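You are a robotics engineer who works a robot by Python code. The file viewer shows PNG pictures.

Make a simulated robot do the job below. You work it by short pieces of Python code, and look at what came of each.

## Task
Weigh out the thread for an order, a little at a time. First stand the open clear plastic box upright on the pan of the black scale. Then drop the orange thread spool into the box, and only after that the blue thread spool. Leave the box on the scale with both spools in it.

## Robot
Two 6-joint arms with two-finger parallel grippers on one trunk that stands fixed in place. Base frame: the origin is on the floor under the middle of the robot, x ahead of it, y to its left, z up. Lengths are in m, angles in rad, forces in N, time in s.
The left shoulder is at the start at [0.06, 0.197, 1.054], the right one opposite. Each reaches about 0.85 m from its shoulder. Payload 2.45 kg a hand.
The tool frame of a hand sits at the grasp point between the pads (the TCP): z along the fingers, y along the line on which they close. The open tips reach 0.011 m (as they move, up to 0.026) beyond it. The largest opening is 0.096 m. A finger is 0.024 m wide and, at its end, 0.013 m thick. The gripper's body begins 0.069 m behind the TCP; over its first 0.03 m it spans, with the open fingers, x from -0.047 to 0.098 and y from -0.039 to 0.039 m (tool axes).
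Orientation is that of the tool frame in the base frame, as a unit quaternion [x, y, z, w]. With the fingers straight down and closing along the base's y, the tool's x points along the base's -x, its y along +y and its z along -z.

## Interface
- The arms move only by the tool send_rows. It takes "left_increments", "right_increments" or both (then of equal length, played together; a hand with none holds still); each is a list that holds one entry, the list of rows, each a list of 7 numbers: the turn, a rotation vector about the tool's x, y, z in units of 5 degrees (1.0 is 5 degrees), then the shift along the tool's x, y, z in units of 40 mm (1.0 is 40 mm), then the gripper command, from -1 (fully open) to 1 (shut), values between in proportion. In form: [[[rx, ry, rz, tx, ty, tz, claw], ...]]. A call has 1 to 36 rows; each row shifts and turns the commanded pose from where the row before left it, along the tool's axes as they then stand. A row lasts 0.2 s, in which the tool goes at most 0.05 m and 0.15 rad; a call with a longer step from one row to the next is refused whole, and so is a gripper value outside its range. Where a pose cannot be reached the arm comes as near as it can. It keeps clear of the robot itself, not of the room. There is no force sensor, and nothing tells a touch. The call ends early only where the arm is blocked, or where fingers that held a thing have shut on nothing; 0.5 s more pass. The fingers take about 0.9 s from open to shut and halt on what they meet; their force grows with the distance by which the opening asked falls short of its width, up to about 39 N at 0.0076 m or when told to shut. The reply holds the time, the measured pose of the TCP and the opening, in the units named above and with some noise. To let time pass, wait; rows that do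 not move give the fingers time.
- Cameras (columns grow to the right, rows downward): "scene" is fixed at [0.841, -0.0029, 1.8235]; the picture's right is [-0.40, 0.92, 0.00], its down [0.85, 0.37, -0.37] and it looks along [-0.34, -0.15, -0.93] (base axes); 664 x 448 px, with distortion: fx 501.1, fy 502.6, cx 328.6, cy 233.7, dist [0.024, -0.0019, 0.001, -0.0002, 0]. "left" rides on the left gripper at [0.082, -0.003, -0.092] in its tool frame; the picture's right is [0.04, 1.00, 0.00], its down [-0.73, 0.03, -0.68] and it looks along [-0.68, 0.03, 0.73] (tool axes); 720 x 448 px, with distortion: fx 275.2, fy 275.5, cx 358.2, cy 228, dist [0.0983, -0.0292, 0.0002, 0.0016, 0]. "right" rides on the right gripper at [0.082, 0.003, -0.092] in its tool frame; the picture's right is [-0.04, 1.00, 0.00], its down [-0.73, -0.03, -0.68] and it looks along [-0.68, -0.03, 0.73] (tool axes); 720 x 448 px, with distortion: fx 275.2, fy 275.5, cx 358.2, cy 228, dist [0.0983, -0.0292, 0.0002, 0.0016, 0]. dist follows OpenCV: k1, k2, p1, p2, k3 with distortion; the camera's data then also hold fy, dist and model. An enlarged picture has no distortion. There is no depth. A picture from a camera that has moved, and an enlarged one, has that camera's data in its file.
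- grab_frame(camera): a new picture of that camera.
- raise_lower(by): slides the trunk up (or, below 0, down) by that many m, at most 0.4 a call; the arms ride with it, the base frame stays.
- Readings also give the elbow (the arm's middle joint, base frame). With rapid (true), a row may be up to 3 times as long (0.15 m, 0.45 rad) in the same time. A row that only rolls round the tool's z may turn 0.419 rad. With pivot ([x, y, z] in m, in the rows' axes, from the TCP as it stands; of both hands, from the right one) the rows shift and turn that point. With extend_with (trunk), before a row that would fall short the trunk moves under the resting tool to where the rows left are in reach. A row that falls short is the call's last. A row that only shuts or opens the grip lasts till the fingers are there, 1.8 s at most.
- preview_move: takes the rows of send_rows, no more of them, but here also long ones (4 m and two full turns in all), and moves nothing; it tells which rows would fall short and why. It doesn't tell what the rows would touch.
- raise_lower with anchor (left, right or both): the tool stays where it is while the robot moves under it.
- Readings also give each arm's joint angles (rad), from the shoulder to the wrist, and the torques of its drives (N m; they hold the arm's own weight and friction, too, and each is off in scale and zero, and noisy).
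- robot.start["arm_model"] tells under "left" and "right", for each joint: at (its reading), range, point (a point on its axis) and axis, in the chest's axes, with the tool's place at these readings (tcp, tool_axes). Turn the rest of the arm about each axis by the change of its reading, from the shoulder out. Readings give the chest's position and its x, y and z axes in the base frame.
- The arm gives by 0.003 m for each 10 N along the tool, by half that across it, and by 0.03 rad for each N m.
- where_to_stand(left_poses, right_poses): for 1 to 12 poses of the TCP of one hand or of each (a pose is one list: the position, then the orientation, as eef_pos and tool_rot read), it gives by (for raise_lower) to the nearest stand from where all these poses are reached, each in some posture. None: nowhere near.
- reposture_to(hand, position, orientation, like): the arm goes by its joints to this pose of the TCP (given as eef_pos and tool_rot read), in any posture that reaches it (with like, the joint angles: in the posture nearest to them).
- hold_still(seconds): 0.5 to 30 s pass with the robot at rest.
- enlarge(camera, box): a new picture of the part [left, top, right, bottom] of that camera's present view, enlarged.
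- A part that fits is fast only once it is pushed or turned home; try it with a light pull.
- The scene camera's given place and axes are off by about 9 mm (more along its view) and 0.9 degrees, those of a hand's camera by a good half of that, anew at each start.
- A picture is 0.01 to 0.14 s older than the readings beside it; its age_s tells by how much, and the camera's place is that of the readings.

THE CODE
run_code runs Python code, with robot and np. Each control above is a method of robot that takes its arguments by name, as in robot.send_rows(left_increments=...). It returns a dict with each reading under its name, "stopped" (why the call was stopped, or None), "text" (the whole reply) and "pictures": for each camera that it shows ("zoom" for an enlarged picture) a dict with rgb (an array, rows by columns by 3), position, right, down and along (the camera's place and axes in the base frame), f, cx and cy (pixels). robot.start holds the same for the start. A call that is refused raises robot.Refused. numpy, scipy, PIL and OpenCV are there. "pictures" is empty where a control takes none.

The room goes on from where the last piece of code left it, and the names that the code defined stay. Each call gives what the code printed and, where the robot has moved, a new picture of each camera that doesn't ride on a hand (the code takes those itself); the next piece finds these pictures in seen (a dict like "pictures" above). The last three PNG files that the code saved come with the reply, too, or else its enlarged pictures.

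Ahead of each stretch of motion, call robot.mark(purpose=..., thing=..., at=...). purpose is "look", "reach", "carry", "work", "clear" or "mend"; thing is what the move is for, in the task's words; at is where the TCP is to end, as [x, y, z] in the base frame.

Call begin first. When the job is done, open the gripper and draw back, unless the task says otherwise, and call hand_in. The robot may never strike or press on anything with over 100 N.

Request:
begin()

```text
The code runs in /workdir/runs/start0.
time_s: 0.0
left_eef_pos: [0.4356, 0.0494, 1.2486]
left_tool_rot: [0.0, 1.0, -0.002, 0.0]
left_grip_width: 0.0961
left_joint angles: [-0.642, 0.487, 0.0, 0.988, -0.29, 1.866, 0.585]
left_joint torques: [-4.23, -9.62, -0.17, -5.21, 0.01, 0.09, 0.03]
left_elbow: [0.2118, 0.187, 1.3563]
right_eef_pos: [0.4678, -0.4072, 1.1719]
right_tool_rot: [-0.001, 1.0, 0.0, -0.001]
right_grip_width: 0.0958
right_joint angles: [0.194, 0.325, 0.0, 1.061, -0.346, 1.679, -0.244]
right_joint torques: [-3.02, -13.62, 0.31, -4.71, -0.19, 0.09, 0.07]
right_elbow: [0.1959, -0.3277, 1.3331]
trunk travel left (down, up): [-0.529, 0.061]
chest position: [0.0009, 0.0004, 1.0521]
chest axes: [[1.0, -0.0002, -0.0006], [0.0002, 1.0, 0.0], [0.0006, 0.0, 1.0]]
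at 0 s; pictures: scene
```

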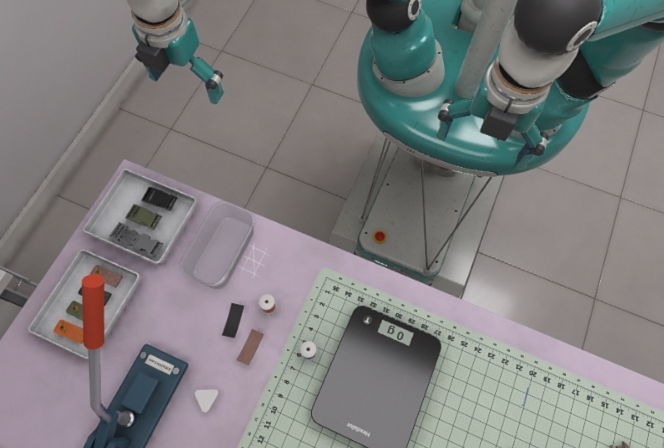

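```python
from PIL import Image
import json
print(robot.start.keys())
print(robot.start['text'])
print(robot.start['arm_model'])
def sv(p,name,scale=1):
    im=Image.fromarray(p['rgb'])
    if scale!=1: im=im.resize((int(im.width*scale),int(im.height*scale)),Image.LANCZOS)
    im.save(name)
r=robot.enlarge(camera='scene',box=[160,180,340,380]); z1=r['pictures']['zoom']; print({k:v for k,v in z1.items() if k!='rgb'}, z1['rgb'].shape); sv(z1,'z1.png')
L0=robot.grab_frame(camera='left')['pictures']['left']; sv(L0,'l.png',1.5)
R0=robot.grab_frame(camera='right')['pictures']['right']; sv(R0,'r.png',1.5)
print({k:v for k,v in R0.items() if k!='rgb'})
```

```text
dict_keys(['stopped', 'text', 'time_s', 'left_eef_pos', 'left_tool_rot', 'left_grip_width', 'left_joint angles', 'left_joint torques', 'left_elbow', 'right_eef_pos', 'right_tool_rot', 'right_grip_width', 'right_joint angles', 'right_joint torques', 'right_elbow', 'trunk travel left (down, up)', 'chest position', 'chest axes', 'pictures', 'arm_model'])
time_s: 0.0
left_eef_pos: [0.4356, 0.0494, 1.2486]
left_tool_rot: [0.0, 1.0, -0.002, 0.0]
left_grip_width: 0.0961
left_joint angles: [-0.642, 0.487, 0.0, 0.988, -0.29, 1.866, 0.585]
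left_joint torques: [-4.23, -9.62, -0.17, -5.21, 0.01, 0.09, 0.03]
left_elbow: [0.2118, 0.187, 1.3563]
right_eef_pos: [0.4678, -0.4072, 1.1719]
right_tool_rot: [-0.001, 1.0, 0.0, -0.001]
right_grip_width: 0.0958
right_joint angles: [0.194, 0.325, 0.0, 1.061, -0.346, 1.679, -0.244]
right_joint torques: [-3.02, -13.62, 0.31, -4.71, -0.19, 0.09, 0.07]
right_elbow: [0.1959, -0.3277, 1.3331]
trunk travel left (down, up): [-0.529, 0.061]
chest position: [0.0009, 0.0004, 1.0521]
chest axes: [[1.0, -0.0002, -0.0006], [0.0002, 1.0, 0.0], [0.0006, 0.0, 1.0]]
{'left': {'at': [-0.64228, 0.48677, 0.0, 0.98855, -0.28938, 1.86628, 0.58503], 'range': [[-2.25147, 2.25147], [-1.46608, 2.05949], [0.0, 0.0], [0.03491, 2.56563], [-2.86234, 2.86234], [-2.00713, 2.00713], [-3.00197, 3.00197]], 'point': [[0.0595, 0.143, -0.147], [0.0594, 0.1972, 0.0015], [0.097, 0.2012, 0.0946], [0.2098, 0.1872, 0.3026], [0.2798, 0.1531, 0.3619], [0.4343, 0.0508, 0.4191], [0.4345, 0.0506, 0.3491]], 'axis': [[-0.0005, 0.3429, 0.9394], [0.5992, 0.7521, -0.2742], [0.0, 0.0, 0.0], [0.5992, 0.7521, -0.2742], [-0.7969, 0.5275, -0.2944], [0.5524, 0.8336, -0.0016], [-0.002, 0.0032, 1.0]], 'slides': [False, False, False, False, False, False, False], 'tcp': [0.4347, 0.0501, 0.1975], 'tool_axes': [[-1.0, 0.0002, -0.002], [0.0002, 1.0, -0.0032], [0.002, -0.0032, -1.0]]}, 'right': {'at': [0.19356, 0.3255, 0.0, 1.06116, -0.34488, 1.67831, -0.24382], 'range': [[-2.25147, 2.25147], [-1.46608, 2.05949], [0.0, 0.0], [0.03491, 2.56563], [-2.86234, 2.86234], [-2.00713, 2.00713], [-3.00197, 3.00197]], 'point': [[0.0595, -0.1429, -0.147], [0.0594, -0.1972, 0.0015], [0.0909, -0.2356, 0.0888], [0.1973, -0.3275, 0.2797], [0.279, -0.3602, 0.3227], [0.466, -0.4068, 0.3436], [0.4661, -0.4068, 0.2736]], 'axis': [[0.0005, 0.3429, -0.9394],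 [0.1922, 0.9218, 0.3366], [0.0, 0.0, 0.0], [0.1922, 0.9218, 0.3366], [0.9647, -0.2404, 0.1077], [0.2418, 0.9703, 0.0005], [0.0006, 0.0003, -1.0]], 'slides': [False, False, False, False, False, False, False], 'tcp': [0.4662, -0.4068, 0.122], 'tool_axes': [[-1.0, 0.0004, -0.0006], [0.0004, 1.0, 0.0003], [0.0006, 0.0003, -1.0]]}}
{'position': array([ 0.841 , -0.0029,  1.8235]), 'right': array([-0.3961,  0.9182,  0.    ]), 'down': array([ 0.8526,  0.3678, -0.3712]), 'along': array([-0.3409, -0.1471, -0.9285]), 'f': 1125.6, 'cx': 507.9, 'cy': 120.2, 'age_s': 0.057} (447, 664, 3)
{'position': array([ 0.386 , -0.4039,  1.2649]), 'right': array([0.0394, 0.9992, 0.0012]), 'down': array([ 0.7338, -0.0298,  0.6786]), 'along': array([ 0.6782, -0.0259, -0.7345]), 'f': 275.2, 'cx': 358.2, 'cy': 228.0, 'fy': 275.5, 'dist': array([ 0.0983, -0.0292,  0.0002,  0.0016,  0.    ]), 'model': 'radial', 'age_s': 0.018}
at 0 s; pictures: z1.png, l.png, r.png
```

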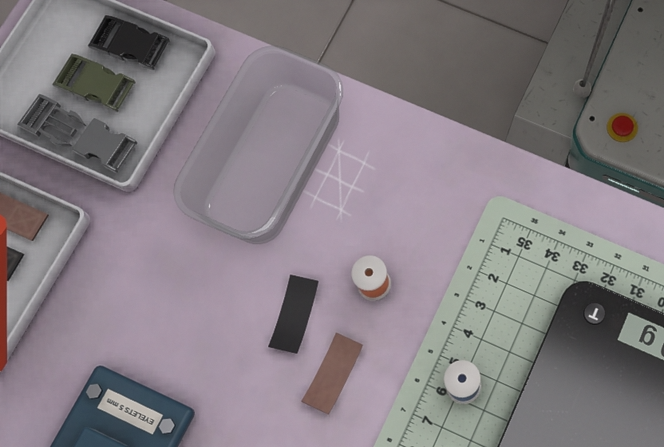

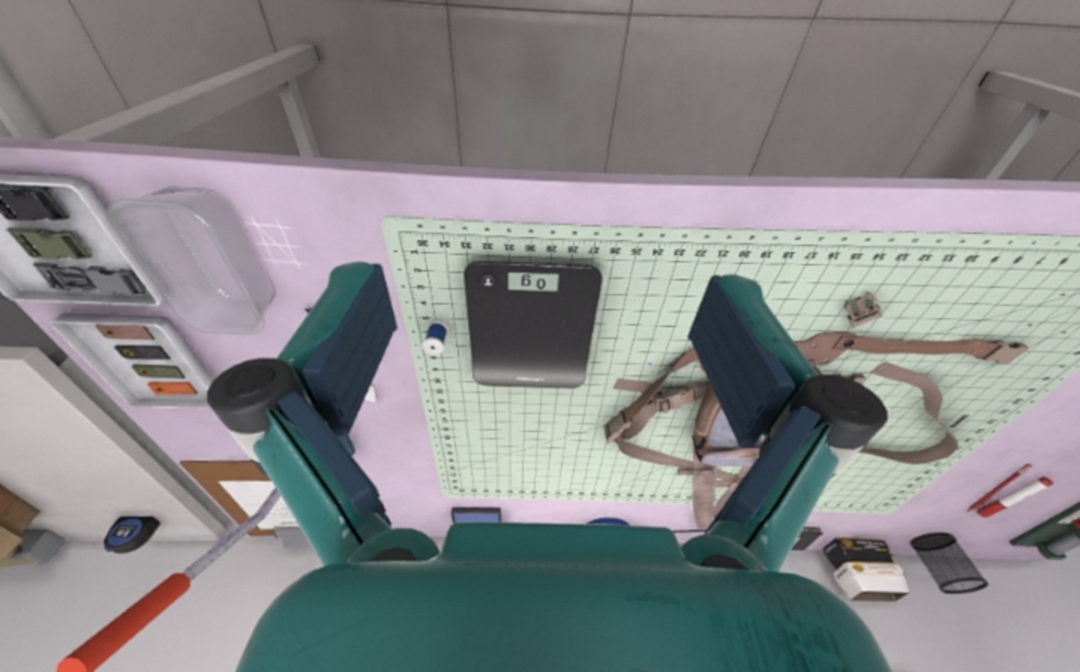

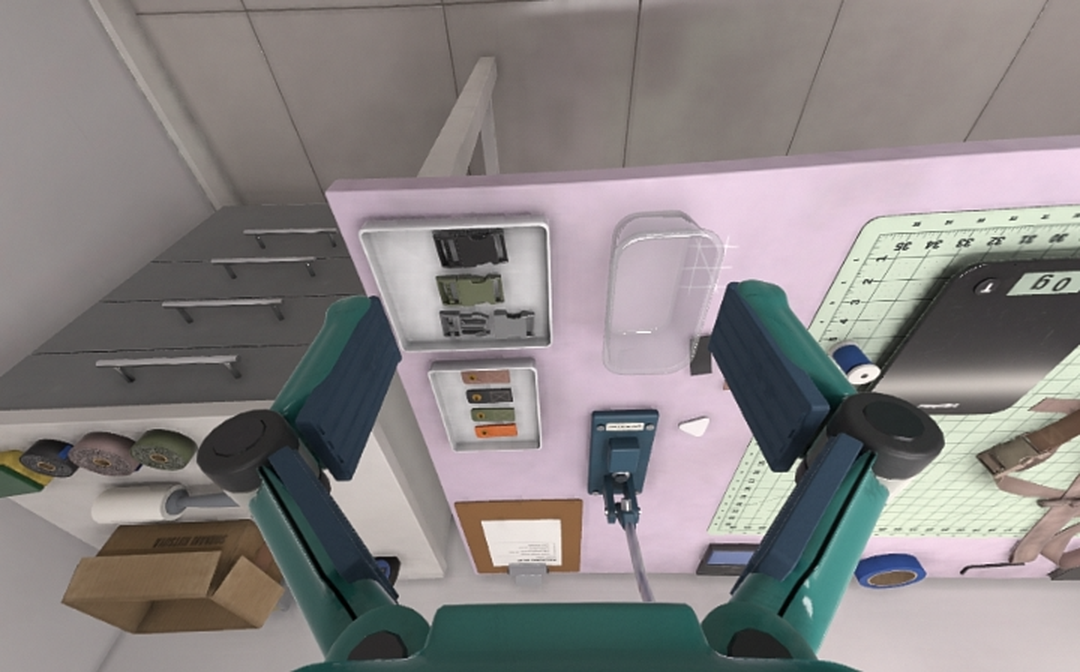

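```python
import cv2
from scipy.spatial.transform import Rotation as Rot
S0=robot.start['pictures']['scene']
def ray(p,u,v):
    fy=p.get('fy',p['f'])
    if 'dist' in p and p['dist'] is not None:
        K=np.array([[p['f'],0,p['cx']],[0,fy,p['cy']],[0,0,1.]])
        x,y=cv2.undistortPointsIter(np.array([[[u,v]]],float),K,np.array(p['dist'],float),None,None,(3,100,1e-9))[0,0]
    else:
        x,y=(u-p['cx'])/p['f'],(v-p['cy'])/fy
    d=np.array(p['along'])+x*np.array(p['right'])+y*np.array(p['down'])
    return np.array(p['position'],float),d/np.linalg.norm(d)
def onz(p,u,v,z):
    o,d=ray(p,u,v); return o+d*(z-o[2])/d[2]
def proj(p,P):
    P=np.array(P,float)-p['position']
    x,y,z=P@p['right'],P@p['down'],P@p['along']; x/=z;y/=z
    if 'dist' in p:
        k1,k2,p1,p2,k3=p['dist']; r2=x*x+y*y; k=1+k1*r2+k2*r2*r2
        x,y=x*k+2*p1*x*y+p2*(r2+2*x*x),y*k+p1*(r2+2*y*y)+2*p2*x*y
    return np.array([p['f']*x+p['cx'],p.get('fy',p['f'])*y+p['cy']])
def tri(obs):
    A=np.zeros((3,3));b=np.zeros(3);rs=[]
    for p,u,v in obs:
        o,d=ray(p,u,v);M=np.eye(3)-np.outer(d,d);A+=M;b+=M@o;rs.append((o,M))
    P=np.linalg.solve(A,b)
    return P.round(4),[round(float(np.linalg.norm(M@(P-o))),4) for o,M in rs]
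def zoom(cam,box,name):
    p=robot.enlarge(camera=cam,box=box)['pictures']['zoom']; sv(p,name); return p
zbS=zoom('scene',[165,195,285,295],'a.png')
zbR=zoom('right',[370,125,520,265],'b.png')
zbL=zoom('left',[55,110,215,235],'c.png')
for z in (zbS,zbR,zbL): print({k:v for k,v in z.items() if k!='rgb'}, z['rgb'].shape)
```

```text
{'position': array([ 0.841 , -0.0029,  1.8235]), 'right': array([-0.3961,  0.9182,  0.    ]), 'down': array([ 0.8526,  0.3678, -0.3712]), 'along': array([-0.3409, -0.1471, -0.9285]), 'f': 2247.4, 'cx': 795.4, 'cy': 173.0, 'age_s': 0.057} (447, 664, 3)
{'position': array([ 0.386 , -0.4039,  1.2649]), 'right': array([0.0394, 0.9992, 0.0012]), 'down': array([ 0.7338, -0.0298,  0.6786]), 'along': array([ 0.6782, -0.0259, -0.7345]), 'f': 894.7, 'cx': 86.4, 'cy': 330.0, 'age_s': 0.018} (450, 720, 3)
{'position': array([0.3551, 0.0472, 1.3408]), 'right': array([-0.0401,  0.9992, -0.0031]), 'down': array([0.7338, 0.0315, 0.6786]), 'along': array([ 0.6782,  0.0249, -0.7346]), 'f': 1025.5, 'cx': 1147.7, 'cy': 424.6, 'age_s': 0.03} (450, 720, 3)
at 0 s; pictures: a.png, b.png, c.png
```

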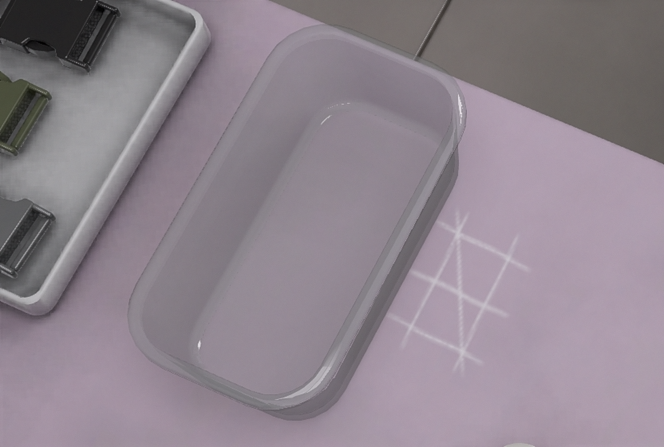

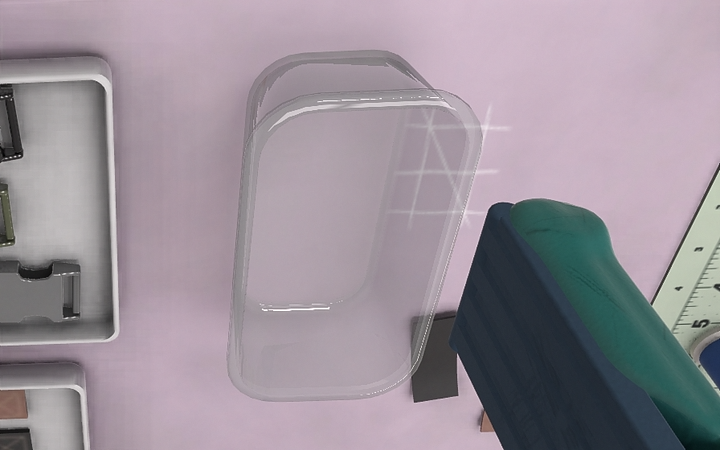

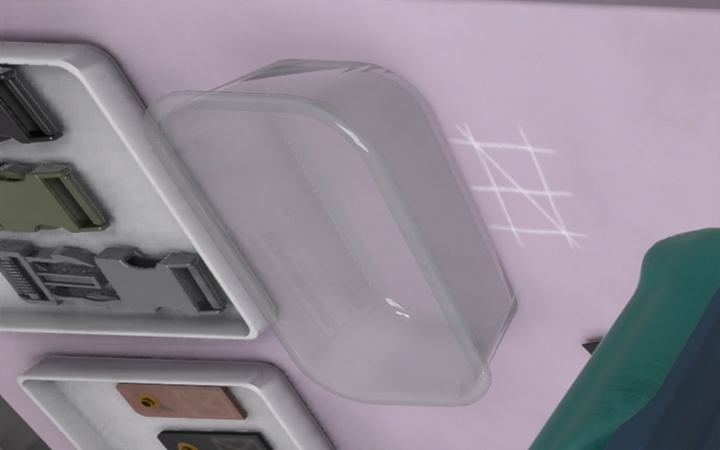

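```python
ch={'A':[(459,233),(430,126),(473,143)],'B':[(509,259),(487,127),(531,149)],'C':[(411,326),(416,212),(515,230)],'D':[(461,351),(465,213),(568,235)]}
for k,v in ch.items():
    o=[(zbS,*v[0]),(zbR,*v[1]),(zbL,*v[2])]
    print(k,tri(o),tri(o[1:]),tri(o[:2]),tri(o[::2]))
zsS=zoom('scene',[240,270,460,448],'a.png')
zsR=zoom('right',[535,130,720,290],'b.png')
zsL=zoom('left',[245,135,425,270],'c.png')
```

```text
A (array([ 0.5921, -0.2612,  0.9121]), [0.0084, 0.0027, 0.0076]) (array([ 0.5958, -0.257 ,  0.906 ]), [0.0023, 0.0023]) (array([ 0.5907, -0.265 ,  0.9217]), [0.0025, 0.0025]) (array([ 0.5917, -0.2645,  0.9057]), [0.0075, 0.0075])
B (array([ 0.594 , -0.2359,  0.912 ]), [0.0086, 0.0026, 0.0078]) (array([ 0.5975, -0.2312,  0.906 ]), [0.0021, 0.0021]) (array([ 0.5926, -0.2402,  0.9213]), [0.0026, 0.0026]) (array([ 0.5937, -0.239 ,  0.9056]), [0.0077, 0.0077])
C (array([ 0.6377, -0.2592,  0.9136]), [0.0096, 0.0031, 0.0083]) (array([ 0.6414, -0.2543,  0.9078]), [0.0025, 0.0025]) (array([ 0.6358, -0.2632,  0.9233]), [0.0038, 0.0038]) (array([ 0.638 , -0.2633,  0.9063]), [0.0084, 0.0084])
D (array([ 0.6394, -0.235 ,  0.9131]), [0.0096, 0.0028, 0.0087]) (array([ 0.6439, -0.2299,  0.9066]), [0.0024, 0.0024]) (array([ 0.6373, -0.2397,  0.9227]), [0.0033, 0.0033]) (array([ 0.6396, -0.2382,  0.9067]), [0.0087, 0.0087])
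at 0 s; pictures: a.png, b.png, c.png
```

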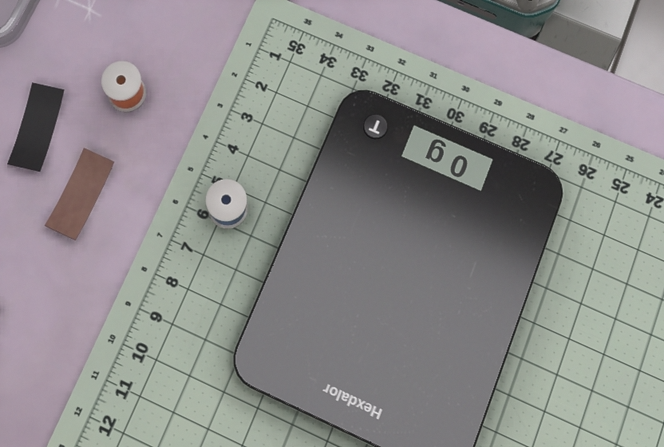

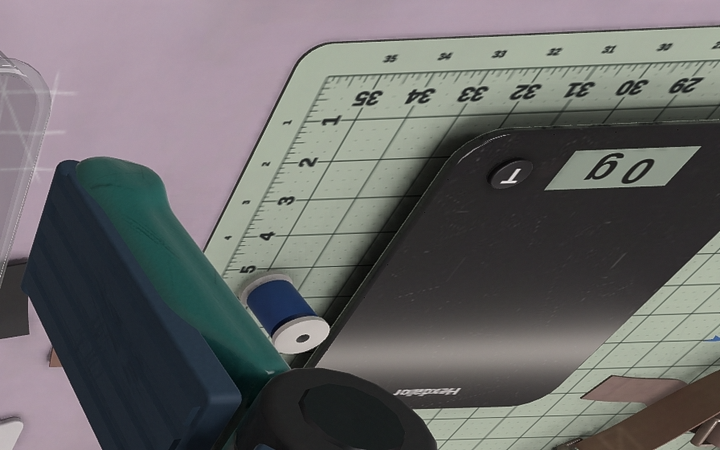

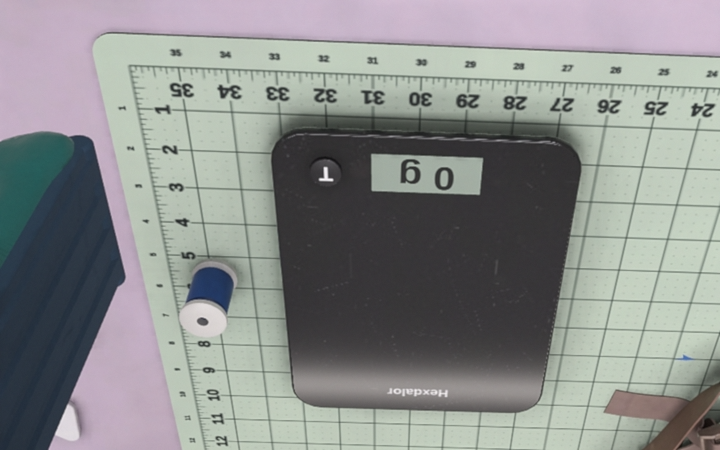

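```python
ztS=zoom('scene',[15,160,215,370],'a.png')
ztR=zoom('right',[210,115,390,310],'b.png')
ztL=zoom('left',[0,100,160,280],'c.png')
```

```text
at 0 s; pictures: a.png, b.png, c.png
```

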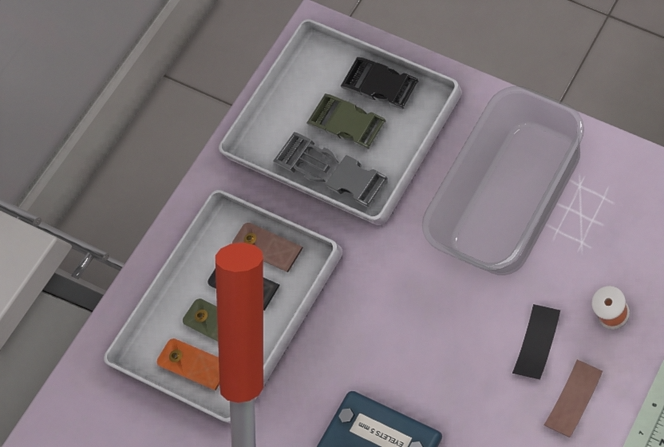

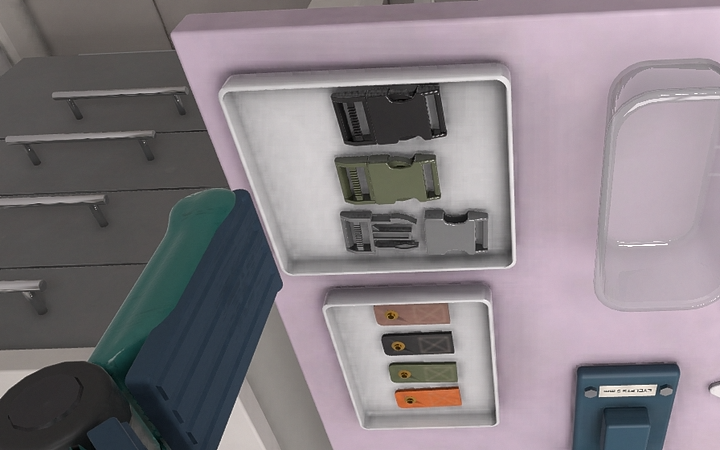

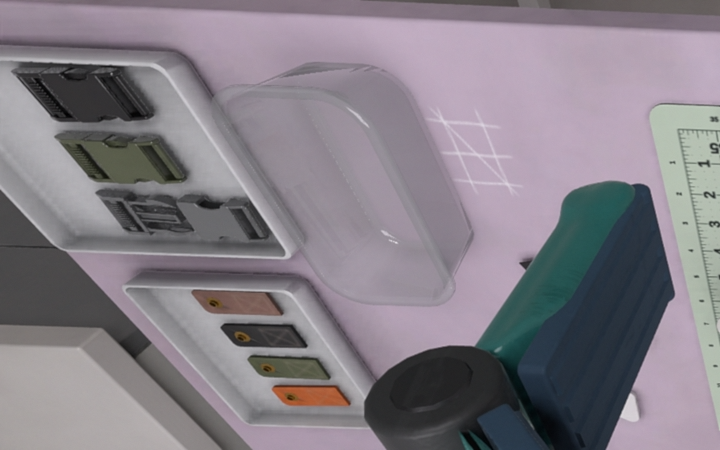

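```python
from scipy.optimize import least_squares
st=robot.start
def pose(r,h): return np.array(r[h+'_eef_pos'],float),Rot.from_quat(r[h+'_tool_rot']).as_matrix()
def tag(p,cam,r=None):
    p['cam']=cam
    if cam!='scene': p['Rt']=pose(r,cam)[1]
    else: p['Rt']=np.eye(3)
    return p
for p in (S0,zbS,zsS,ztS,z1): tag(p,'scene')
for p in (R0,zbR,zsR,ztR): tag(p,'right',st)
for p in (L0,zbL,zsL,ztL): tag(p,'left',st)
corr={c:np.zeros(6) for c in ('scene','left','right')}
def fix(p,cr=None):
    c=(cr or corr)[p['cam']]; q=dict(p); Rt=p['Rt']
    dR=Rot.from_rotvec(Rt@c[3:]).as_matrix()
    q['position']=p['position']+Rt@c[:3]
    for k in ('right','down','along'): q[k]=dR@p[k]
    return q
obs={}
for k,v in ch.items(): obs['t_'+k]=[(zbS,*v[0]),(zbR,*v[1]),(zbL,*v[2])]
obs['m_corner']=[(zsS,274,19),(zsR,328,76),(zsL,130,65)]
obs['T']=[(zsS,375,126),(zsR,512,175),(zsL,325,173)]
for i,(a,b,c) in enumerate(zip([(413,126),(493,158),(482,191),(401,157)],[(575,151),(701,146),(666,185),(544,190)],[(372,154),(483,157),(481,195),(371,191)])):
    obs['d_%d'%i]=[(zsS,*a),(zsR,*b),(zsL,*c)]
obs['blue']=[(zsS,226,199),(zsR,303,338),(zsL,203,321)]
obs['e_or']=[(ztS,175,356),(ztR,410,400),(ztL,291,397)]
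obs['e_gr']=[(ztS,202,316),(ztR,406,374),(ztL,268,368)]
obs['e_br']=[(ztS,250,239),(ztR,395,316),(ztL,214,303)]
def BA(obs,verbose=True):
    names=list(obs); P0=np.array([tri([(fix(p),u,v) for p,u,v in obs[n]])[0] for n in names])
    def unpack(x): return {c:x[6*i:6*i+6] for i,c in enumerate(('scene','left','right'))},x[18],x[19],x[20:].reshape(-1,3)
    def res(x):
        cr,zt,zd,P=unpack(x); out=[]; cache={}
        for c,s in (('scene',1),('left',.55),('right',.55)):
            out+=list(cr[c][:3]/(0.006*s))+list(cr[c][3:]/(0.0095*s))
        for n,X in zip(names,P):
            for p,u,v in obs[n]:
                if id(p) not in cache: cache[id(p)]=fix(p,cr)
                sig=max(1.0,p['f']*(0.0015 if p['cam']!='scene' else 0.0005))
                out+=list((proj(cache[id(p)],X)-[u,v])/sig)
            if n.startswith('t_'): out.append((X[2]-zt)/0.0003)
            if n.startswith('m_'): out.append((X[2]-zt-0.002)/0.001)
            if n.startswith('d_'): out.append((X[2]-zd)/0.0003)
        return np.array(out)
    x0=np.r_[corr['scene'],corr['left'],corr['right'],0.91,0.93,P0.ravel()]
    s=least_squares(res,x0,x_scale=0.001,loss='soft_l1')
    cr,zt,zd,P=unpack(s.x)
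    cov=np.linalg.inv(s.jac.T@s.jac); sd=np.sqrt(np.diag(cov))
    if verbose:
        print('cost',s.cost,len(s.fun),'zt',zt,sd[18],'zd',zd)
        for c in cr: print(c,cr[c].round(4))
        for i,(n,X) in enumerate(zip(names,P)): print(n,X.round(4),sd[20+3*i:23+3*i].round(4))
    return cr,zt,zd,dict(zip(names,P))
corr,zt,zd,PP=BA(obs)
```

```text
cost 13.373169808332637 111 zt 0.9042366199998471 0.0057467390462346965 zd 0.9241023785887035
scene [-0.0007  0.0069  0.0001  0.0069 -0.0065  0.0067]
left [ 0.0002 -0.0017 -0.0029 -0.0012  0.0003 -0.0008]
right [-0.0004  0.0001  0.003   0.0017  0.008   0.0092]
t_A [ 0.5954 -0.2599  0.9042] [0.0033 0.0031 0.0058]
t_B [ 0.5974 -0.2344  0.9042] [0.0033 0.003  0.0057]
t_C [ 0.6418 -0.2584  0.9044] [0.0035 0.0031 0.0058]
t_D [ 0.6435 -0.2339  0.9043] [0.0035 0.0031 0.0058]
m_corner [ 0.5941 -0.1044  0.9053] [0.0033 0.0031 0.0057]
T [ 0.6427 -0.0035  0.9264] [0.0035 0.0034 0.0056]
d_0 [0.6312 0.0215 0.9241] [0.0035 0.0035 0.0056]
d_1 [0.6304 0.0811 0.9241] [0.0036 0.0038 0.0056]
d_2 [0.6547 0.0821 0.9241] [0.0037 0.0038 0.0056]
d_3 [0.655  0.0215 0.9241] [0.0036 0.0035 0.0056]
blue [ 0.7349 -0.0771  0.9487] [0.0038 0.0033 0.0056]
e_or [ 0.8736 -0.5028  0.9118] [0.005  0.0045 0.0064]
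e_gr [ 0.8352 -0.5014  0.912 ] [0.0047 0.0044 0.0063]
e_br [ 0.7596 -0.5006  0.913 ] [0.0043 0.0043 0.0062]
at 0 s; pictures: none, as the robot has not moved
```

```python
rimobs=[(zbS,[(320,25),(300,30),(280,45),(200,175),(140,277),(129,305),(131,335),(150,358),(200,384),(250,405),(285,408),(315,398),(335,372),(400,254),(455,150),(466,120),(463,95),(445,73),(400,52),(350,30)]),
(zbR,[(330,91),(400,89),(440,90),(470,103),(484,135),(470,200),(440,300),(418,372),(400,391),(360,400),(300,401),(260,400),(235,388),(227,360),(235,250),(243,160),(255,125),(285,100)]),
(zbL,[(200,91),(165,95),(146,115),(150,145),(200,220),(270,328),(300,370),(330,392),(380,404),(440,406),(475,402),(491,380),(480,345),(430,245),(385,160),(360,125),(320,100),(270,94)])]
def sdrr(P,b):
    cx,cy,z,yaw,L,W,r=b
    c,s=np.cos(yaw),np.sin(yaw); d=P[:2]-[cx,cy]
    q=np.abs([c*d[0]+s*d[1],-s*d[0]+c*d[1]])-[L/2-r,W/2-r]
    return np.linalg.norm(np.maximum(q,0))+min(q.max(),0)-r
def rrpts(b,n=10):
    cx,cy,z,yaw,L,W,r=b; out=[]
    for k,(sx,sy) in enumerate([(1,1),(-1,1),(-1,-1),(1,-1)]):
        for a in np.linspace(0,np.pi/2,n)+k*np.pi/2:
            x,y=sx*(L/2-r)+r*np.cos(a),sy*(W/2-r)+r*np.sin(a)
            out.append([cx+x*np.cos(yaw)-y*np.sin(yaw),cy+x*np.sin(yaw)+y*np.cos(yaw),z])
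    return np.array(out)
def fitrr(ob,b0,zfix=None):
    fo=[(fix(p),pts) for p,pts in ob]
    def res(b):
        o=[sdrr(onz(p,u,v,b[2]),b) for p,pts in fo for u,v in pts]
        if zfix is not None: o.append((b[2]-zfix)*100)
        return np.array(o)
    s=least_squares(res,b0,loss='soft_l1',f_scale=0.001,x_scale=0.01); print(s.x.round(4),'rms',np.sqrt(np.mean(s.fun**2)).round(5)); return s.x
box=fitrr(rimobs,[0.63,-0.32,0.965,0,0.15,0.085,0.02])
# bottom outline
bot=fitrr([(zbR,[(250,90),(265,66),(300,52),(350,50),(390,52)]),(zbL,[(285,60),(340,61),(385,68),(415,88),(440,130),(480,215),(514,292)]),(zbS,[(458,175),(400,292),(345,390),(320,414),(295,420)])],[0.63,-0.32,zt,0,0.13,0.07,0.02],zfix=zt+0.002)
sc=fitrr([(zsS,[(365,90),(345,97),(332,118),(285,232),(238,345),(235,368),(250,388),(310,417),(360,440),(490,415),(530,295),(562,200),(560,175),(540,156),(460,124),(390,95)]),(zsL,[(272,160),(282,270),(292,385),(300,402),(330,407),(420,409),(515,412),(538,400),(560,285),(581,175),(570,150),(540,141),(420,137),(305,133)]),(zsR,[(500,128),(460,148),(400,228),(330,325),(520,406),(570,385),(640,312),(715,232),(600,123),(700,119)])],[0.73,0.05,zd,0,0.22,0.16,0.02])
print('orange',onz(fix(zsS),121,79,PP['blue'][2]-0.002),onz(fix(z1),369,272,PP['blue'][2]-0.002))
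zo=zoom('scene',[237,280,337,365],'a.png'); tag(zo,'scene')
zl=zoom('left',[265,205,315,250],'b.png'); tag(zl,'left',st)
zr=zoom('right',[540,220,600,265],'c.png'); tag(zr,'right',st)
```

```text
[ 0.6285 -0.3066  0.9613 -0.0045  0.1634  0.092   0.0273] rms 0.00115
[ 0.6285 -0.3074  0.9062 -0.0042  0.1432  0.073   0.0221] rms 0.00038
[0.7275 0.0515 0.9225 0.009  0.221  0.17   0.0211] rms 0.00213
orange [ 0.68861889 -0.17966717  0.94671247] [ 0.6890301  -0.17940065  0.94671247]
at 0 s; pictures: a.png, b.png, c.png
```

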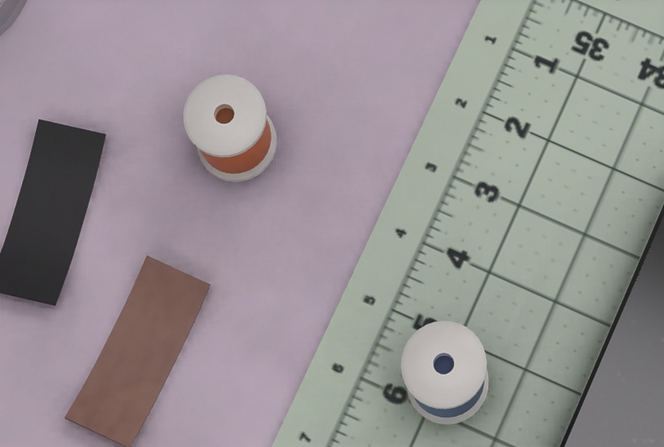

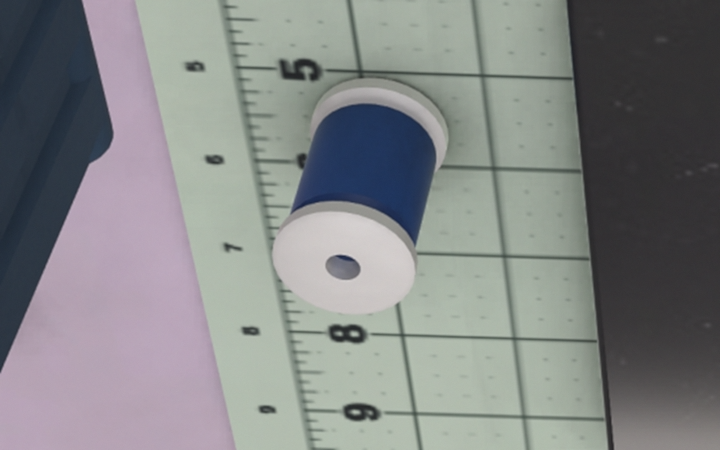

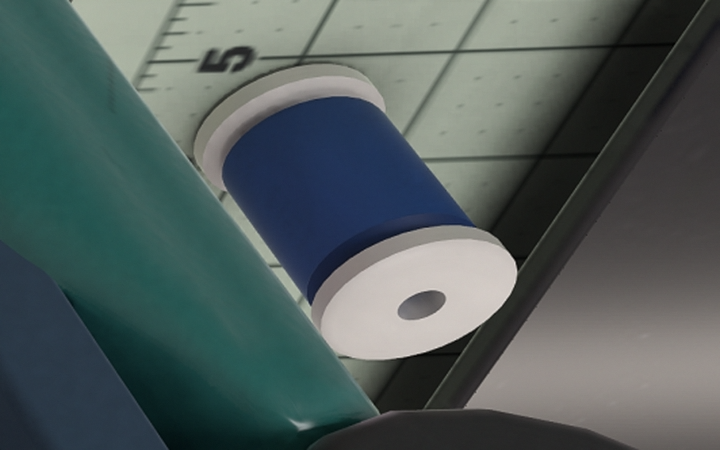

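```python
R0m=np.diag([-1.,1,-1])
def ori(tilt,yaw=0,roll=0):
    return (Rot.from_euler('z',yaw,degrees=True)*Rot.from_euler('x',roll,degrees=True)*Rot.from_euler('y',-tilt,degrees=True)).as_matrix()@R0m
def P7(p,R): return [float(v) for v in list(p)+list(Rot.from_matrix(R).as_quat())]
def gw(w): return float(np.clip(1-w/0.048,-1,1))
AM=st['arm_model']
def fk(h,q,chest=np.array(st['chest position'])):
    m=AM[h]; R=np.eye(3); t=np.zeros(3); pts=[]
    for i in range(7):
        a=np.array(m['axis'][i]); p=np.array(m['point'][i]); pts.append(R@p+t+chest)
        if np.linalg.norm(a)<.5: continue
        Ri=Rot.from_rotvec(a/np.linalg.norm(a)*(q[i]-m['at'][i])).as_matrix()
        t=R@(p-Ri@p)+t; R=R@Ri
    return R@np.array(m['tcp'])+t+chest,R@np.array(m['tool_axes']).T,np.array(pts)
def ik(h,p,R,q0=None):
    m=AM[h]; idx=[0,1,3,4,5,6]; q0=np.array(m['at'] if q0 is None else q0,float); rg=np.array(m['range'])[idx]
    def full(x): q=np.zeros(7); q[idx]=x; return q
    def res(x):
        a,b,_=fk(h,full(x)); return np.r_[a-p,0.2*Rot.from_matrix(b@R.T).as_rotvec()]
    s=least_squares(res,q0[idx],bounds=(rg[:,0],rg[:,1])); return full(s.x),np.linalg.norm(s.fun)
for name,p,kw in [('box',[0.613,-0.35,0.962],dict(roll=5)),('place',[0.73,0.008,0.982],dict(roll=5)),('over',[0.72,0.0,1.04],dict(roll=5)),('orange',[0.689,-0.18,0.94],{}),('blue',[0.735,-0.077,0.94],{}),('in1',[0.76,0.052,0.962],{}),('in1over',[0.755,0.052,1.04],{}),('in2',[0.715,0.052,0.962],{})]:
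    for tilt in (30,35,40):
        q,e=ik('right',np.array(p),ori(tilt,**kw)); pts=fk('right',q)[2]
        w=robot.where_to_stand(right_poses=[P7(p,ori(tilt,**kw))])
        print(name,tilt,q.round(2),round(e,4),'elbow',pts[3].round(3),'wrist',pts[5].round(3),w['text'][:150].replace('\n',' '))
```

```text
box 30 [ 0.28  0.52  0.    1.6  -0.19  0.45 -0.2 ] 0.0 elbow [ 0.251 -0.341  1.291] wrist [ 0.502 -0.367  1.153] by: 0.0
box 35 [ 0.29  0.5   0.    1.69 -0.13  0.3  -0.26] 0.0 elbow [ 0.243 -0.344  1.295] wrist [ 0.486 -0.366  1.143] by: 0.0
box 40 [ 0.31  0.48  0.    1.77  0.04  0.16 -0.44] 0.0 elbow [ 0.237 -0.346  1.298] wrist [ 0.471 -0.365  1.131] by: 0.0
place 30 [-0.37  1.14  0.    0.77 -0.53  0.88  0.57] 0.0 elbow [ 0.357 -0.125  1.195] wrist [ 0.619 -0.009  1.173] by: None
place 35 [-0.38  1.07  0.    0.95 -0.67  0.72  0.72] 0.0 elbow [ 0.35  -0.133  1.214] wrist [ 0.603 -0.008  1.163] by: 0.0
place 40 [-0.38  1.03  0.    1.08 -0.86  0.6   0.91] 0.0 elbow [ 0.344 -0.139  1.226] wrist [ 0.588 -0.007  1.151] by: 0.0
over 30 [-0.4   1.06  0.    0.74 -0.5   0.99  0.53] 0.0 elbow [ 0.345 -0.13   1.22 ] wrist [ 0.609 -0.017  1.231] by: None
over 35 [-0.4   0.98  0.    0.93 -0.61  0.82  0.65] 0.0 elbow [ 0.335 -0.14   1.241] wrist [ 0.593 -0.016  1.221] by: 0.0
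over 40 [-0.41  0.93  0.    1.07 -0.76  0.69  0.81] 0.0 elbow [ 0.326 -0.147  1.254] wrist [ 0.578 -0.015  1.209] by: 0.0
orange 30 [-0.08  0.81  0.    1.38 -0.72  0.54  0.54] 0.0 elbow [ 0.327 -0.247  1.254] wrist [ 0.578 -0.18   1.132] by: 0.0
orange 35 [-0.08  0.78  0.    1.48 -0.93  0.42  0.75] 0.0 elbow [ 0.32  -0.251  1.26 ] wrist [ 0.562 -0.18   1.121] by: 0.0
orange 40 [-0.07  0.76  0.    1.57 -1.28  0.33  1.09] 0.0 elbow [ 0.316 -0.254  1.265] wrist [ 0.547 -0.18   1.11 ] by: 0.0
blue 30 [-0.24  1.07  0.    0.97 -0.65  0.74  0.56] 0.0 elbow [ 0.362 -0.171  1.201] wrist [ 0.624 -0.077  1.132] by: 0.0
blue 35 [-0.24  1.02  0.    1.11 -0.81  0.6   0.72] 0.0 elbow [ 0.355 -0.178  1.215] wrist [ 0.608 -0.077  1.121] by: 0.0
blue 40 [-0.24  0.99  0.    1.23 -1.04  0.49  0.95] 0.0 elbow [ 0.351 -0.182  1.224] wrist [ 0.593 -0.077  1.11 ] by: 0.0
in1 30 [-0.42  1.46  0.    0.23 -0.56  1.07  0.49] 0.0159 elbow [ 0.367 -0.068  1.104] wrist [0.629 0.043 1.146] by: None
in1 35 [-0.43  1.47  0.    0.23 -0.61  1.03  0.52] 0.0046 elbow [ 0.366 -0.064  1.101] wrist [0.627 0.049 1.141] by: None
in1 40 [-0.44  1.33  0.    0.57 -0.77  0.83  0.72] 0.0 elbow [ 0.363 -0.08   1.145] wrist [0.618 0.052 1.132] by: None
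in1over 30 [-0.46  1.35  0.    0.23 -0.55  1.16  0.46] 0.0239 elbow [ 0.359 -0.07   1.142] wrist [0.615 0.038 1.218] by: None
in1over 35 [-0.47  1.36  0.    0.23 -0.59  1.12  0.49] 0.0123 elbow [ 0.359 -0.066  1.14 ] wrist [0.613 0.045 1.214] by: None
in1over 40 [-0.48  1.37  0.    0.23 -0.64  1.08  0.52] 0.0009 elbow [ 0.358 -0.063  1.138] wrist [0.611 0.051 1.209] by: None
in2 30 [-0.46  1.23  0.    0.71 -0.65  0.94  0.68] 0.0 elbow [ 0.354 -0.088  1.177] wrist [0.604 0.052 1.154] by: None
in2 35 [-0.46  1.16  0.    0.89 -0.79  0.79  0.84] 0.0 elbow [ 0.348 -0.096  1.198] wrist [0.588 0.052 1.143] by: 0.0
in2 40 [-0.47  1.12  0.    1.03 -0.98  0.69  1.03] 0.0 elbow [ 0.343 -0.101  1.211] wrist [0.573 0.052 1.132] by: 0.0
at 0 s; pictures: scene
```

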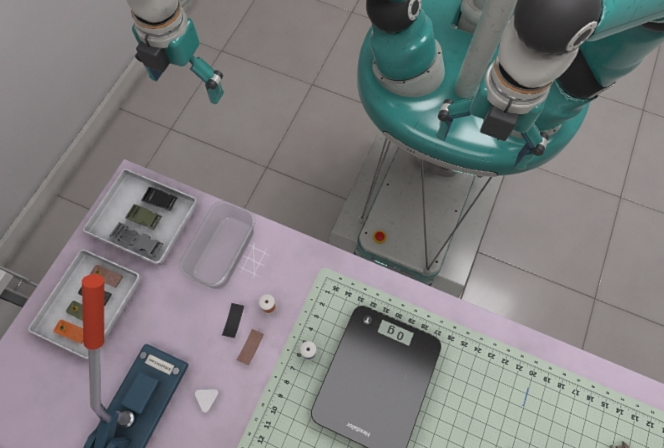

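```python
def rows_from(p0,R0,poses):
    rows=[]; p,R=np.array(p0,float),R0
    for q,Q,g in poses:
        rv=Rot.from_matrix(R.T@Q).as_rotvec()/np.radians(5); t=R.T@(np.array(q,float)-p)/0.04
        rows.append([float(v) for v in (*rv,*t,g)]); p,R=np.array(q,float),Q
    return rows
pr,Rr=pose(st,'right')
Rb=ori(35,0,5); Rs=ori(38)
route=[([0.585,-0.355,1.03],Rb,0.25),([0.615,-0.35,0.963],Rb,1),([0.62,-0.33,1.04],Rb,1),([0.715,0.0,1.04],Rb,1),([0.727,0.004,0.983],Rb,1),([0.70,0.0,1.03],Rb,0),([0.65,-0.18,1.02],Rs,0),([0.683,-0.18,0.954],Rs,0),([0.70,-0.03,1.05],Rs,1),([0.72,0.047,1.045],Rs,1),([0.736,0.047,0.98],Rs,1),([0.70,0.047,1.03],Rs,0),([0.70,-0.077,1.03],Rs,0),([0.729,-0.077,0.956],Rs,0)]
print(robot.preview_move(right_increments=[rows_from(pr,Rr,route)])['text'])
for p,R,g in route:
    q,e=ik('right',np.array(p),R); print(p,q.round(2),round(e,4),fk('right',q)[2][3:6].round(3).tolist())
```

```text
right hand would fall short: row 10, 11, 12 (row 10: the arm would meet the other arm; short by 0.026 m and 0.0 rad; another posture of the arm reaches the last pose; with extend_with the robot looks for a place from which the rows are in reach)
[0.585, -0.355, 1.03] [ 0.27  0.33  0.    1.71 -0.12  0.45 -0.26] 0.0 [[0.197, -0.337, 1.327], [0.291, -0.358, 1.309], [0.458, -0.371, 1.211]]
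[0.615, -0.35, 0.963] [ 0.29  0.5   0.    1.68 -0.13  0.31 -0.26] 0.0 [[0.244, -0.343, 1.295], [0.335, -0.361, 1.264], [0.488, -0.366, 1.144]]
[0.62, -0.33, 1.04] [ 0.19  0.41  0.    1.59 -0.21  0.51 -0.12] 0.0 [[0.223, -0.327, 1.318], [0.319, -0.342, 1.307], [0.493, -0.346, 1.221]]
[0.715, 0.0, 1.04] [-0.41  0.96  0.    0.97 -0.63  0.81  0.67] 0.0 [[0.331, -0.143, 1.246], [0.421, -0.107, 1.26], [0.588, -0.016, 1.221]]
[0.727, 0.004, 0.983] [-0.37  1.05  0.    0.98 -0.68  0.71  0.73] 0.0 [[0.347, -0.137, 1.219], [0.438, -0.101, 1.223], [0.6, -0.012, 1.164]]
[0.7, 0.0, 1.03] [-0.41  0.91  0.    1.1  -0.68  0.74  0.75] 0.0 [[0.323, -0.15, 1.259], [0.413, -0.11, 1.265], [0.573, -0.016, 1.211]]
[0.65, -0.18, 1.02] [-0.14  0.55  0.    1.65 -0.93  0.46  0.78] 0.0 [[0.265, -0.261, 1.313], [0.358, -0.24, 1.294], [0.514, -0.18, 1.195]]
[0.683, -0.18, 0.954] [-0.08  0.73  0.    1.56 -1.09  0.37  0.91] 0.0 [[0.309, -0.254, 1.273], [0.401, -0.235, 1.244], [0.547, -0.18, 1.129]]
[0.7, -0.03, 1.05] [-0.4   0.85  0.    1.17 -0.81  0.75  0.79] 0.0 [[0.313, -0.162, 1.273], [0.403, -0.123, 1.28], [0.564, -0.03, 1.225]]
[0.72, 0.047, 1.045] [-0.5   1.09  0.    0.78 -0.74  0.91  0.74] 0.0 [[0.335, -0.098, 1.221], [0.421, -0.056, 1.243], [0.584, 0.047, 1.22]]
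[0.736, 0.047, 0.98] [-0.45  1.19  0.    0.79 -0.79  0.81  0.79] 0.0 [[0.352, -0.094, 1.188], [0.439, -0.053, 1.2], [0.6, 0.047, 1.155]]
[0.7, 0.047, 1.03] [-0.51  1.01  0.    1.   -0.82  0.82  0.87] 0.0 [[0.325, -0.109, 1.242], [0.41, -0.062, 1.252], [0.564, 0.047, 1.205]]
[0.7, -0.077, 1.03] [-0.32  0.79  0.    1.29 -0.84  0.64  0.78] 0.0 [[0.311, -0.192, 1.279], [0.403, -0.159, 1.276], [0.564, -0.077, 1.205]]
[0.729, -0.077, 0.956] [-0.26  0.96  0.    1.21 -0.93  0.55  0.84] 0.0 [[0.345, -0.183, 1.232], [0.438, -0.152, 1.22], [0.593, -0.077, 1.131]]
at 0 s; pictures: scene
```

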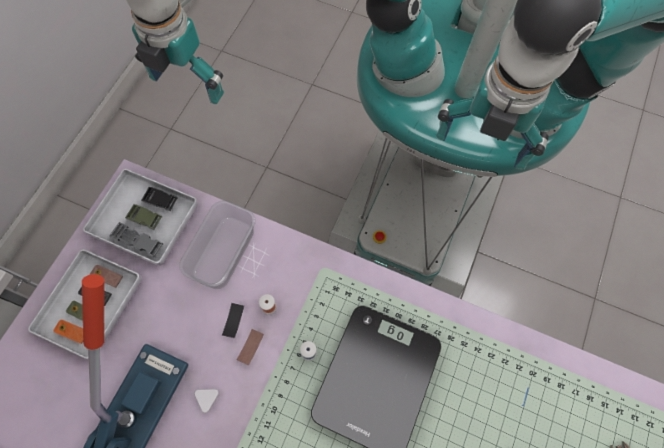

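```python
from scipy.interpolate import BSpline
from scipy.spatial.transform import Slerp
cmd={'right':[*pose(st,'right'),-1.0],'left':[*pose(st,'left'),-1.0]}
last=st
def curve(ctrl):
    ctrl=np.array(ctrl,float); k=min(2,len(ctrl)-1); n=len(ctrl)
    t=np.r_[[0]*k,np.linspace(0,1,n-k+1),[1]*k]; P=BSpline(t,ctrl,k)(np.linspace(0,1,600))
    s=np.r_[0,np.cumsum(np.linalg.norm(np.diff(P,axis=0),axis=1))]; return P,s
def ease(n,a=0.3,b=0.35):
    t=np.linspace(0,1,1001); v=np.minimum(np.sin(np.clip(t/a,0,1)*np.pi/2),np.sin(np.clip((1-t)/b,0,1)*np.pi/2))
    c=np.cumsum(v); c=(c-c[0])/(c[-1]-c[0]); return np.interp(np.arange(1,n+1)/n,t,c)
def plan(h,ctrl,R=None,g=None,n=None,step=0.04,rspan=(0,1),gspan=(0,1),start=None):
    p0,R0,g0=start or cmd[h]; R=R0 if R is None else R; g=g0 if g is None else g
    P,s=curve([p0]+list(ctrl)); ang=Rot.from_matrix(R0.T@R).magnitude()
    if n is None: n=int(max(3,np.ceil(1.32*s[-1]/step),np.ceil(1.32*ang/(rspan[1]-rspan[0])/0.12)))
    sl=Slerp([0,1],Rot.from_matrix([R0,R])); out=[]
    for u in ease(n):
        p=np.array([np.interp(u*s[-1],s,P[:,i]) for i in range(3)])
        fr=np.clip((u-rspan[0])/(rspan[1]-rspan[0]),0,1); fg=np.clip((u-gspan[0])/(gspan[1]-gspan[0]),0,1)
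        out.append((p,sl(fr).as_matrix(),float(g0+(g-g0)*fg)))
    return out
def go(preview=False,**pl):
    global last
    kw={h+'_increments':[rows_from(cmd[h][0],cmd[h][1],v)] for h,v in pl.items()}
    if preview: print(robot.preview_move(**kw)['text']); return
    r=robot.send_rows(**kw); last=r
    print('stopped:',r['stopped'],'t',r['time_s'],'chest',r['chest position'])
    for h,v in pl.items():
        cmd[h]=list(v[-1]); p,R=pose(r,h)
        print(h,'pos',p,'err',(p-cmd[h][0]).round(4),'rot err deg',np.degrees(Rot.from_matrix(R@cmd[h][1].T).as_rotvec()).round(2),'w',r[h+'_grip_width'],r[h+'_joint angles'],r[h+'_joint torques'])
        if r['stopped']: cmd[h][0],cmd[h][1]=p,R
    return r
def grab(cam,name=None,scale=1.5):
    p=robot.grab_frame(camera=cam)['pictures'][cam]; tag(p,cam,last)
    if name: sv(p,name,scale)
    return p
def zoom(cam,box,name=None):
    p=robot.enlarge(camera=cam,box=[int(v) for v in box])['pictures']['zoom']; tag(p,cam,last)
    if name: sv(p,name)
    return p
robot.mark(purpose='reach',thing='clear plastic box',at=[0.615,-0.35,0.963])
pl=plan('right',[[0.56,-0.36,1.10],[0.597,-0.354,1.015]],Rb,gw(0.038),rspan=(0,0.95),gspan=(0.1,0.9))
print(len(pl))
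r=go(right=pl); print(r['text'])
R1=grab('right','a.png')
```

```text
8
stopped: None t 2.6 chest [0.0009, 0.0004, 1.0521]
right pos [ 0.5955 -0.3542  1.0168] err [-0.0015 -0.0002  0.0018] rot err deg [ 0.07  0.06 -0.08] w 0.0373 [0.269, 0.374, 0.0, 1.688, -0.126, 0.426, -0.255] [-3.8, -15.28, 0.41, -5.08, -0.09, -0.88, 0.13]
time_s: 2.6
left_eef_pos: [0.4353, 0.049, 1.2483]
left_tool_rot: [0.0, 1.0, -0.002, 0.0]
left_grip_width: 0.0961
left_joint angles: [-0.642, 0.487, 0.0, 0.99, -0.288, 1.866, 0.586]
left_joint torques: [-4.35, -9.62, -0.13, -4.99, -0.02, 0.12, 0.05]
left_elbow: [0.2099, 0.1886, 1.356]
right_eef_pos: [0.5955, -0.3542, 1.0168]
right_tool_rot: [0.014, 0.953, 0.042, 0.3]
right_grip_width: 0.0373
right_joint angles: [0.269, 0.374, 0.0, 1.688, -0.126, 0.426, -0.255]
right_joint torques: [-3.8, -15.28, 0.41, -5.08, -0.09, -0.88, 0.13]
right_elbow: [0.2129, -0.3397, 1.32]
right joints allow a turn about the tool's z of: [3.142, -2.793]
trunk travel left (down, up): [-0.529, 0.061]
chest position: [0.0009, 0.0004, 1.0521]
chest axes: [[1.0, -0.0002, -0.0006], [0.0002, 1.0, 0.0], [0.0006, 0.0, 1.0]]
at 3 s; pictures: scene, a.png
```

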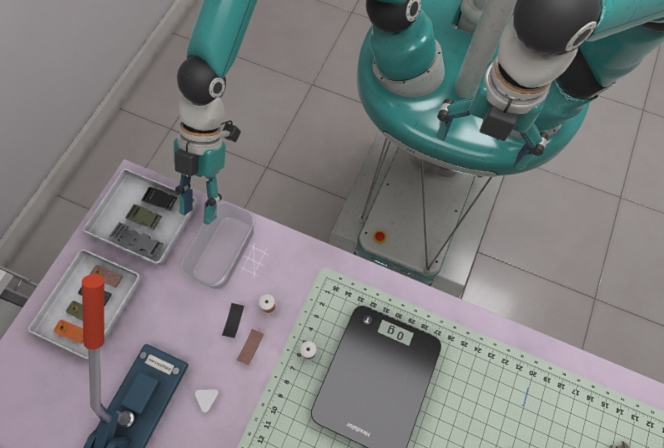

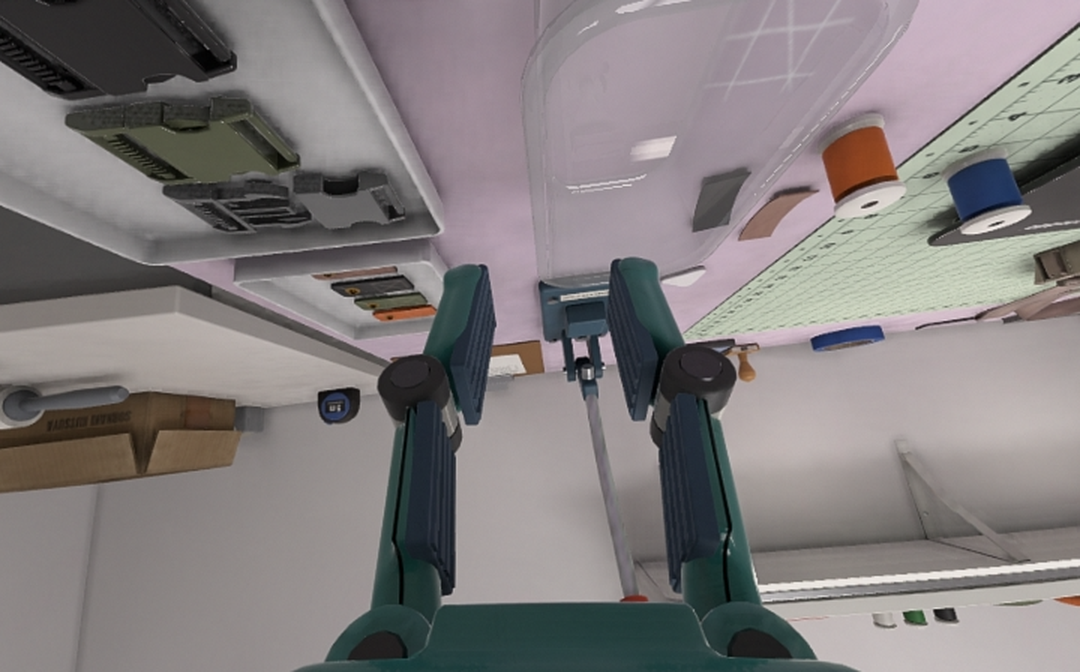

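```python
za=zoom('right',[520,55,720,180],'a.png')
zb=zoom('right',[320,0,640,200],'b.png')
zc=zoom('scene',[150,160,280,248],'c.png')
```

```text
at 3 s; pictures: a.png, b.png, c.png
```

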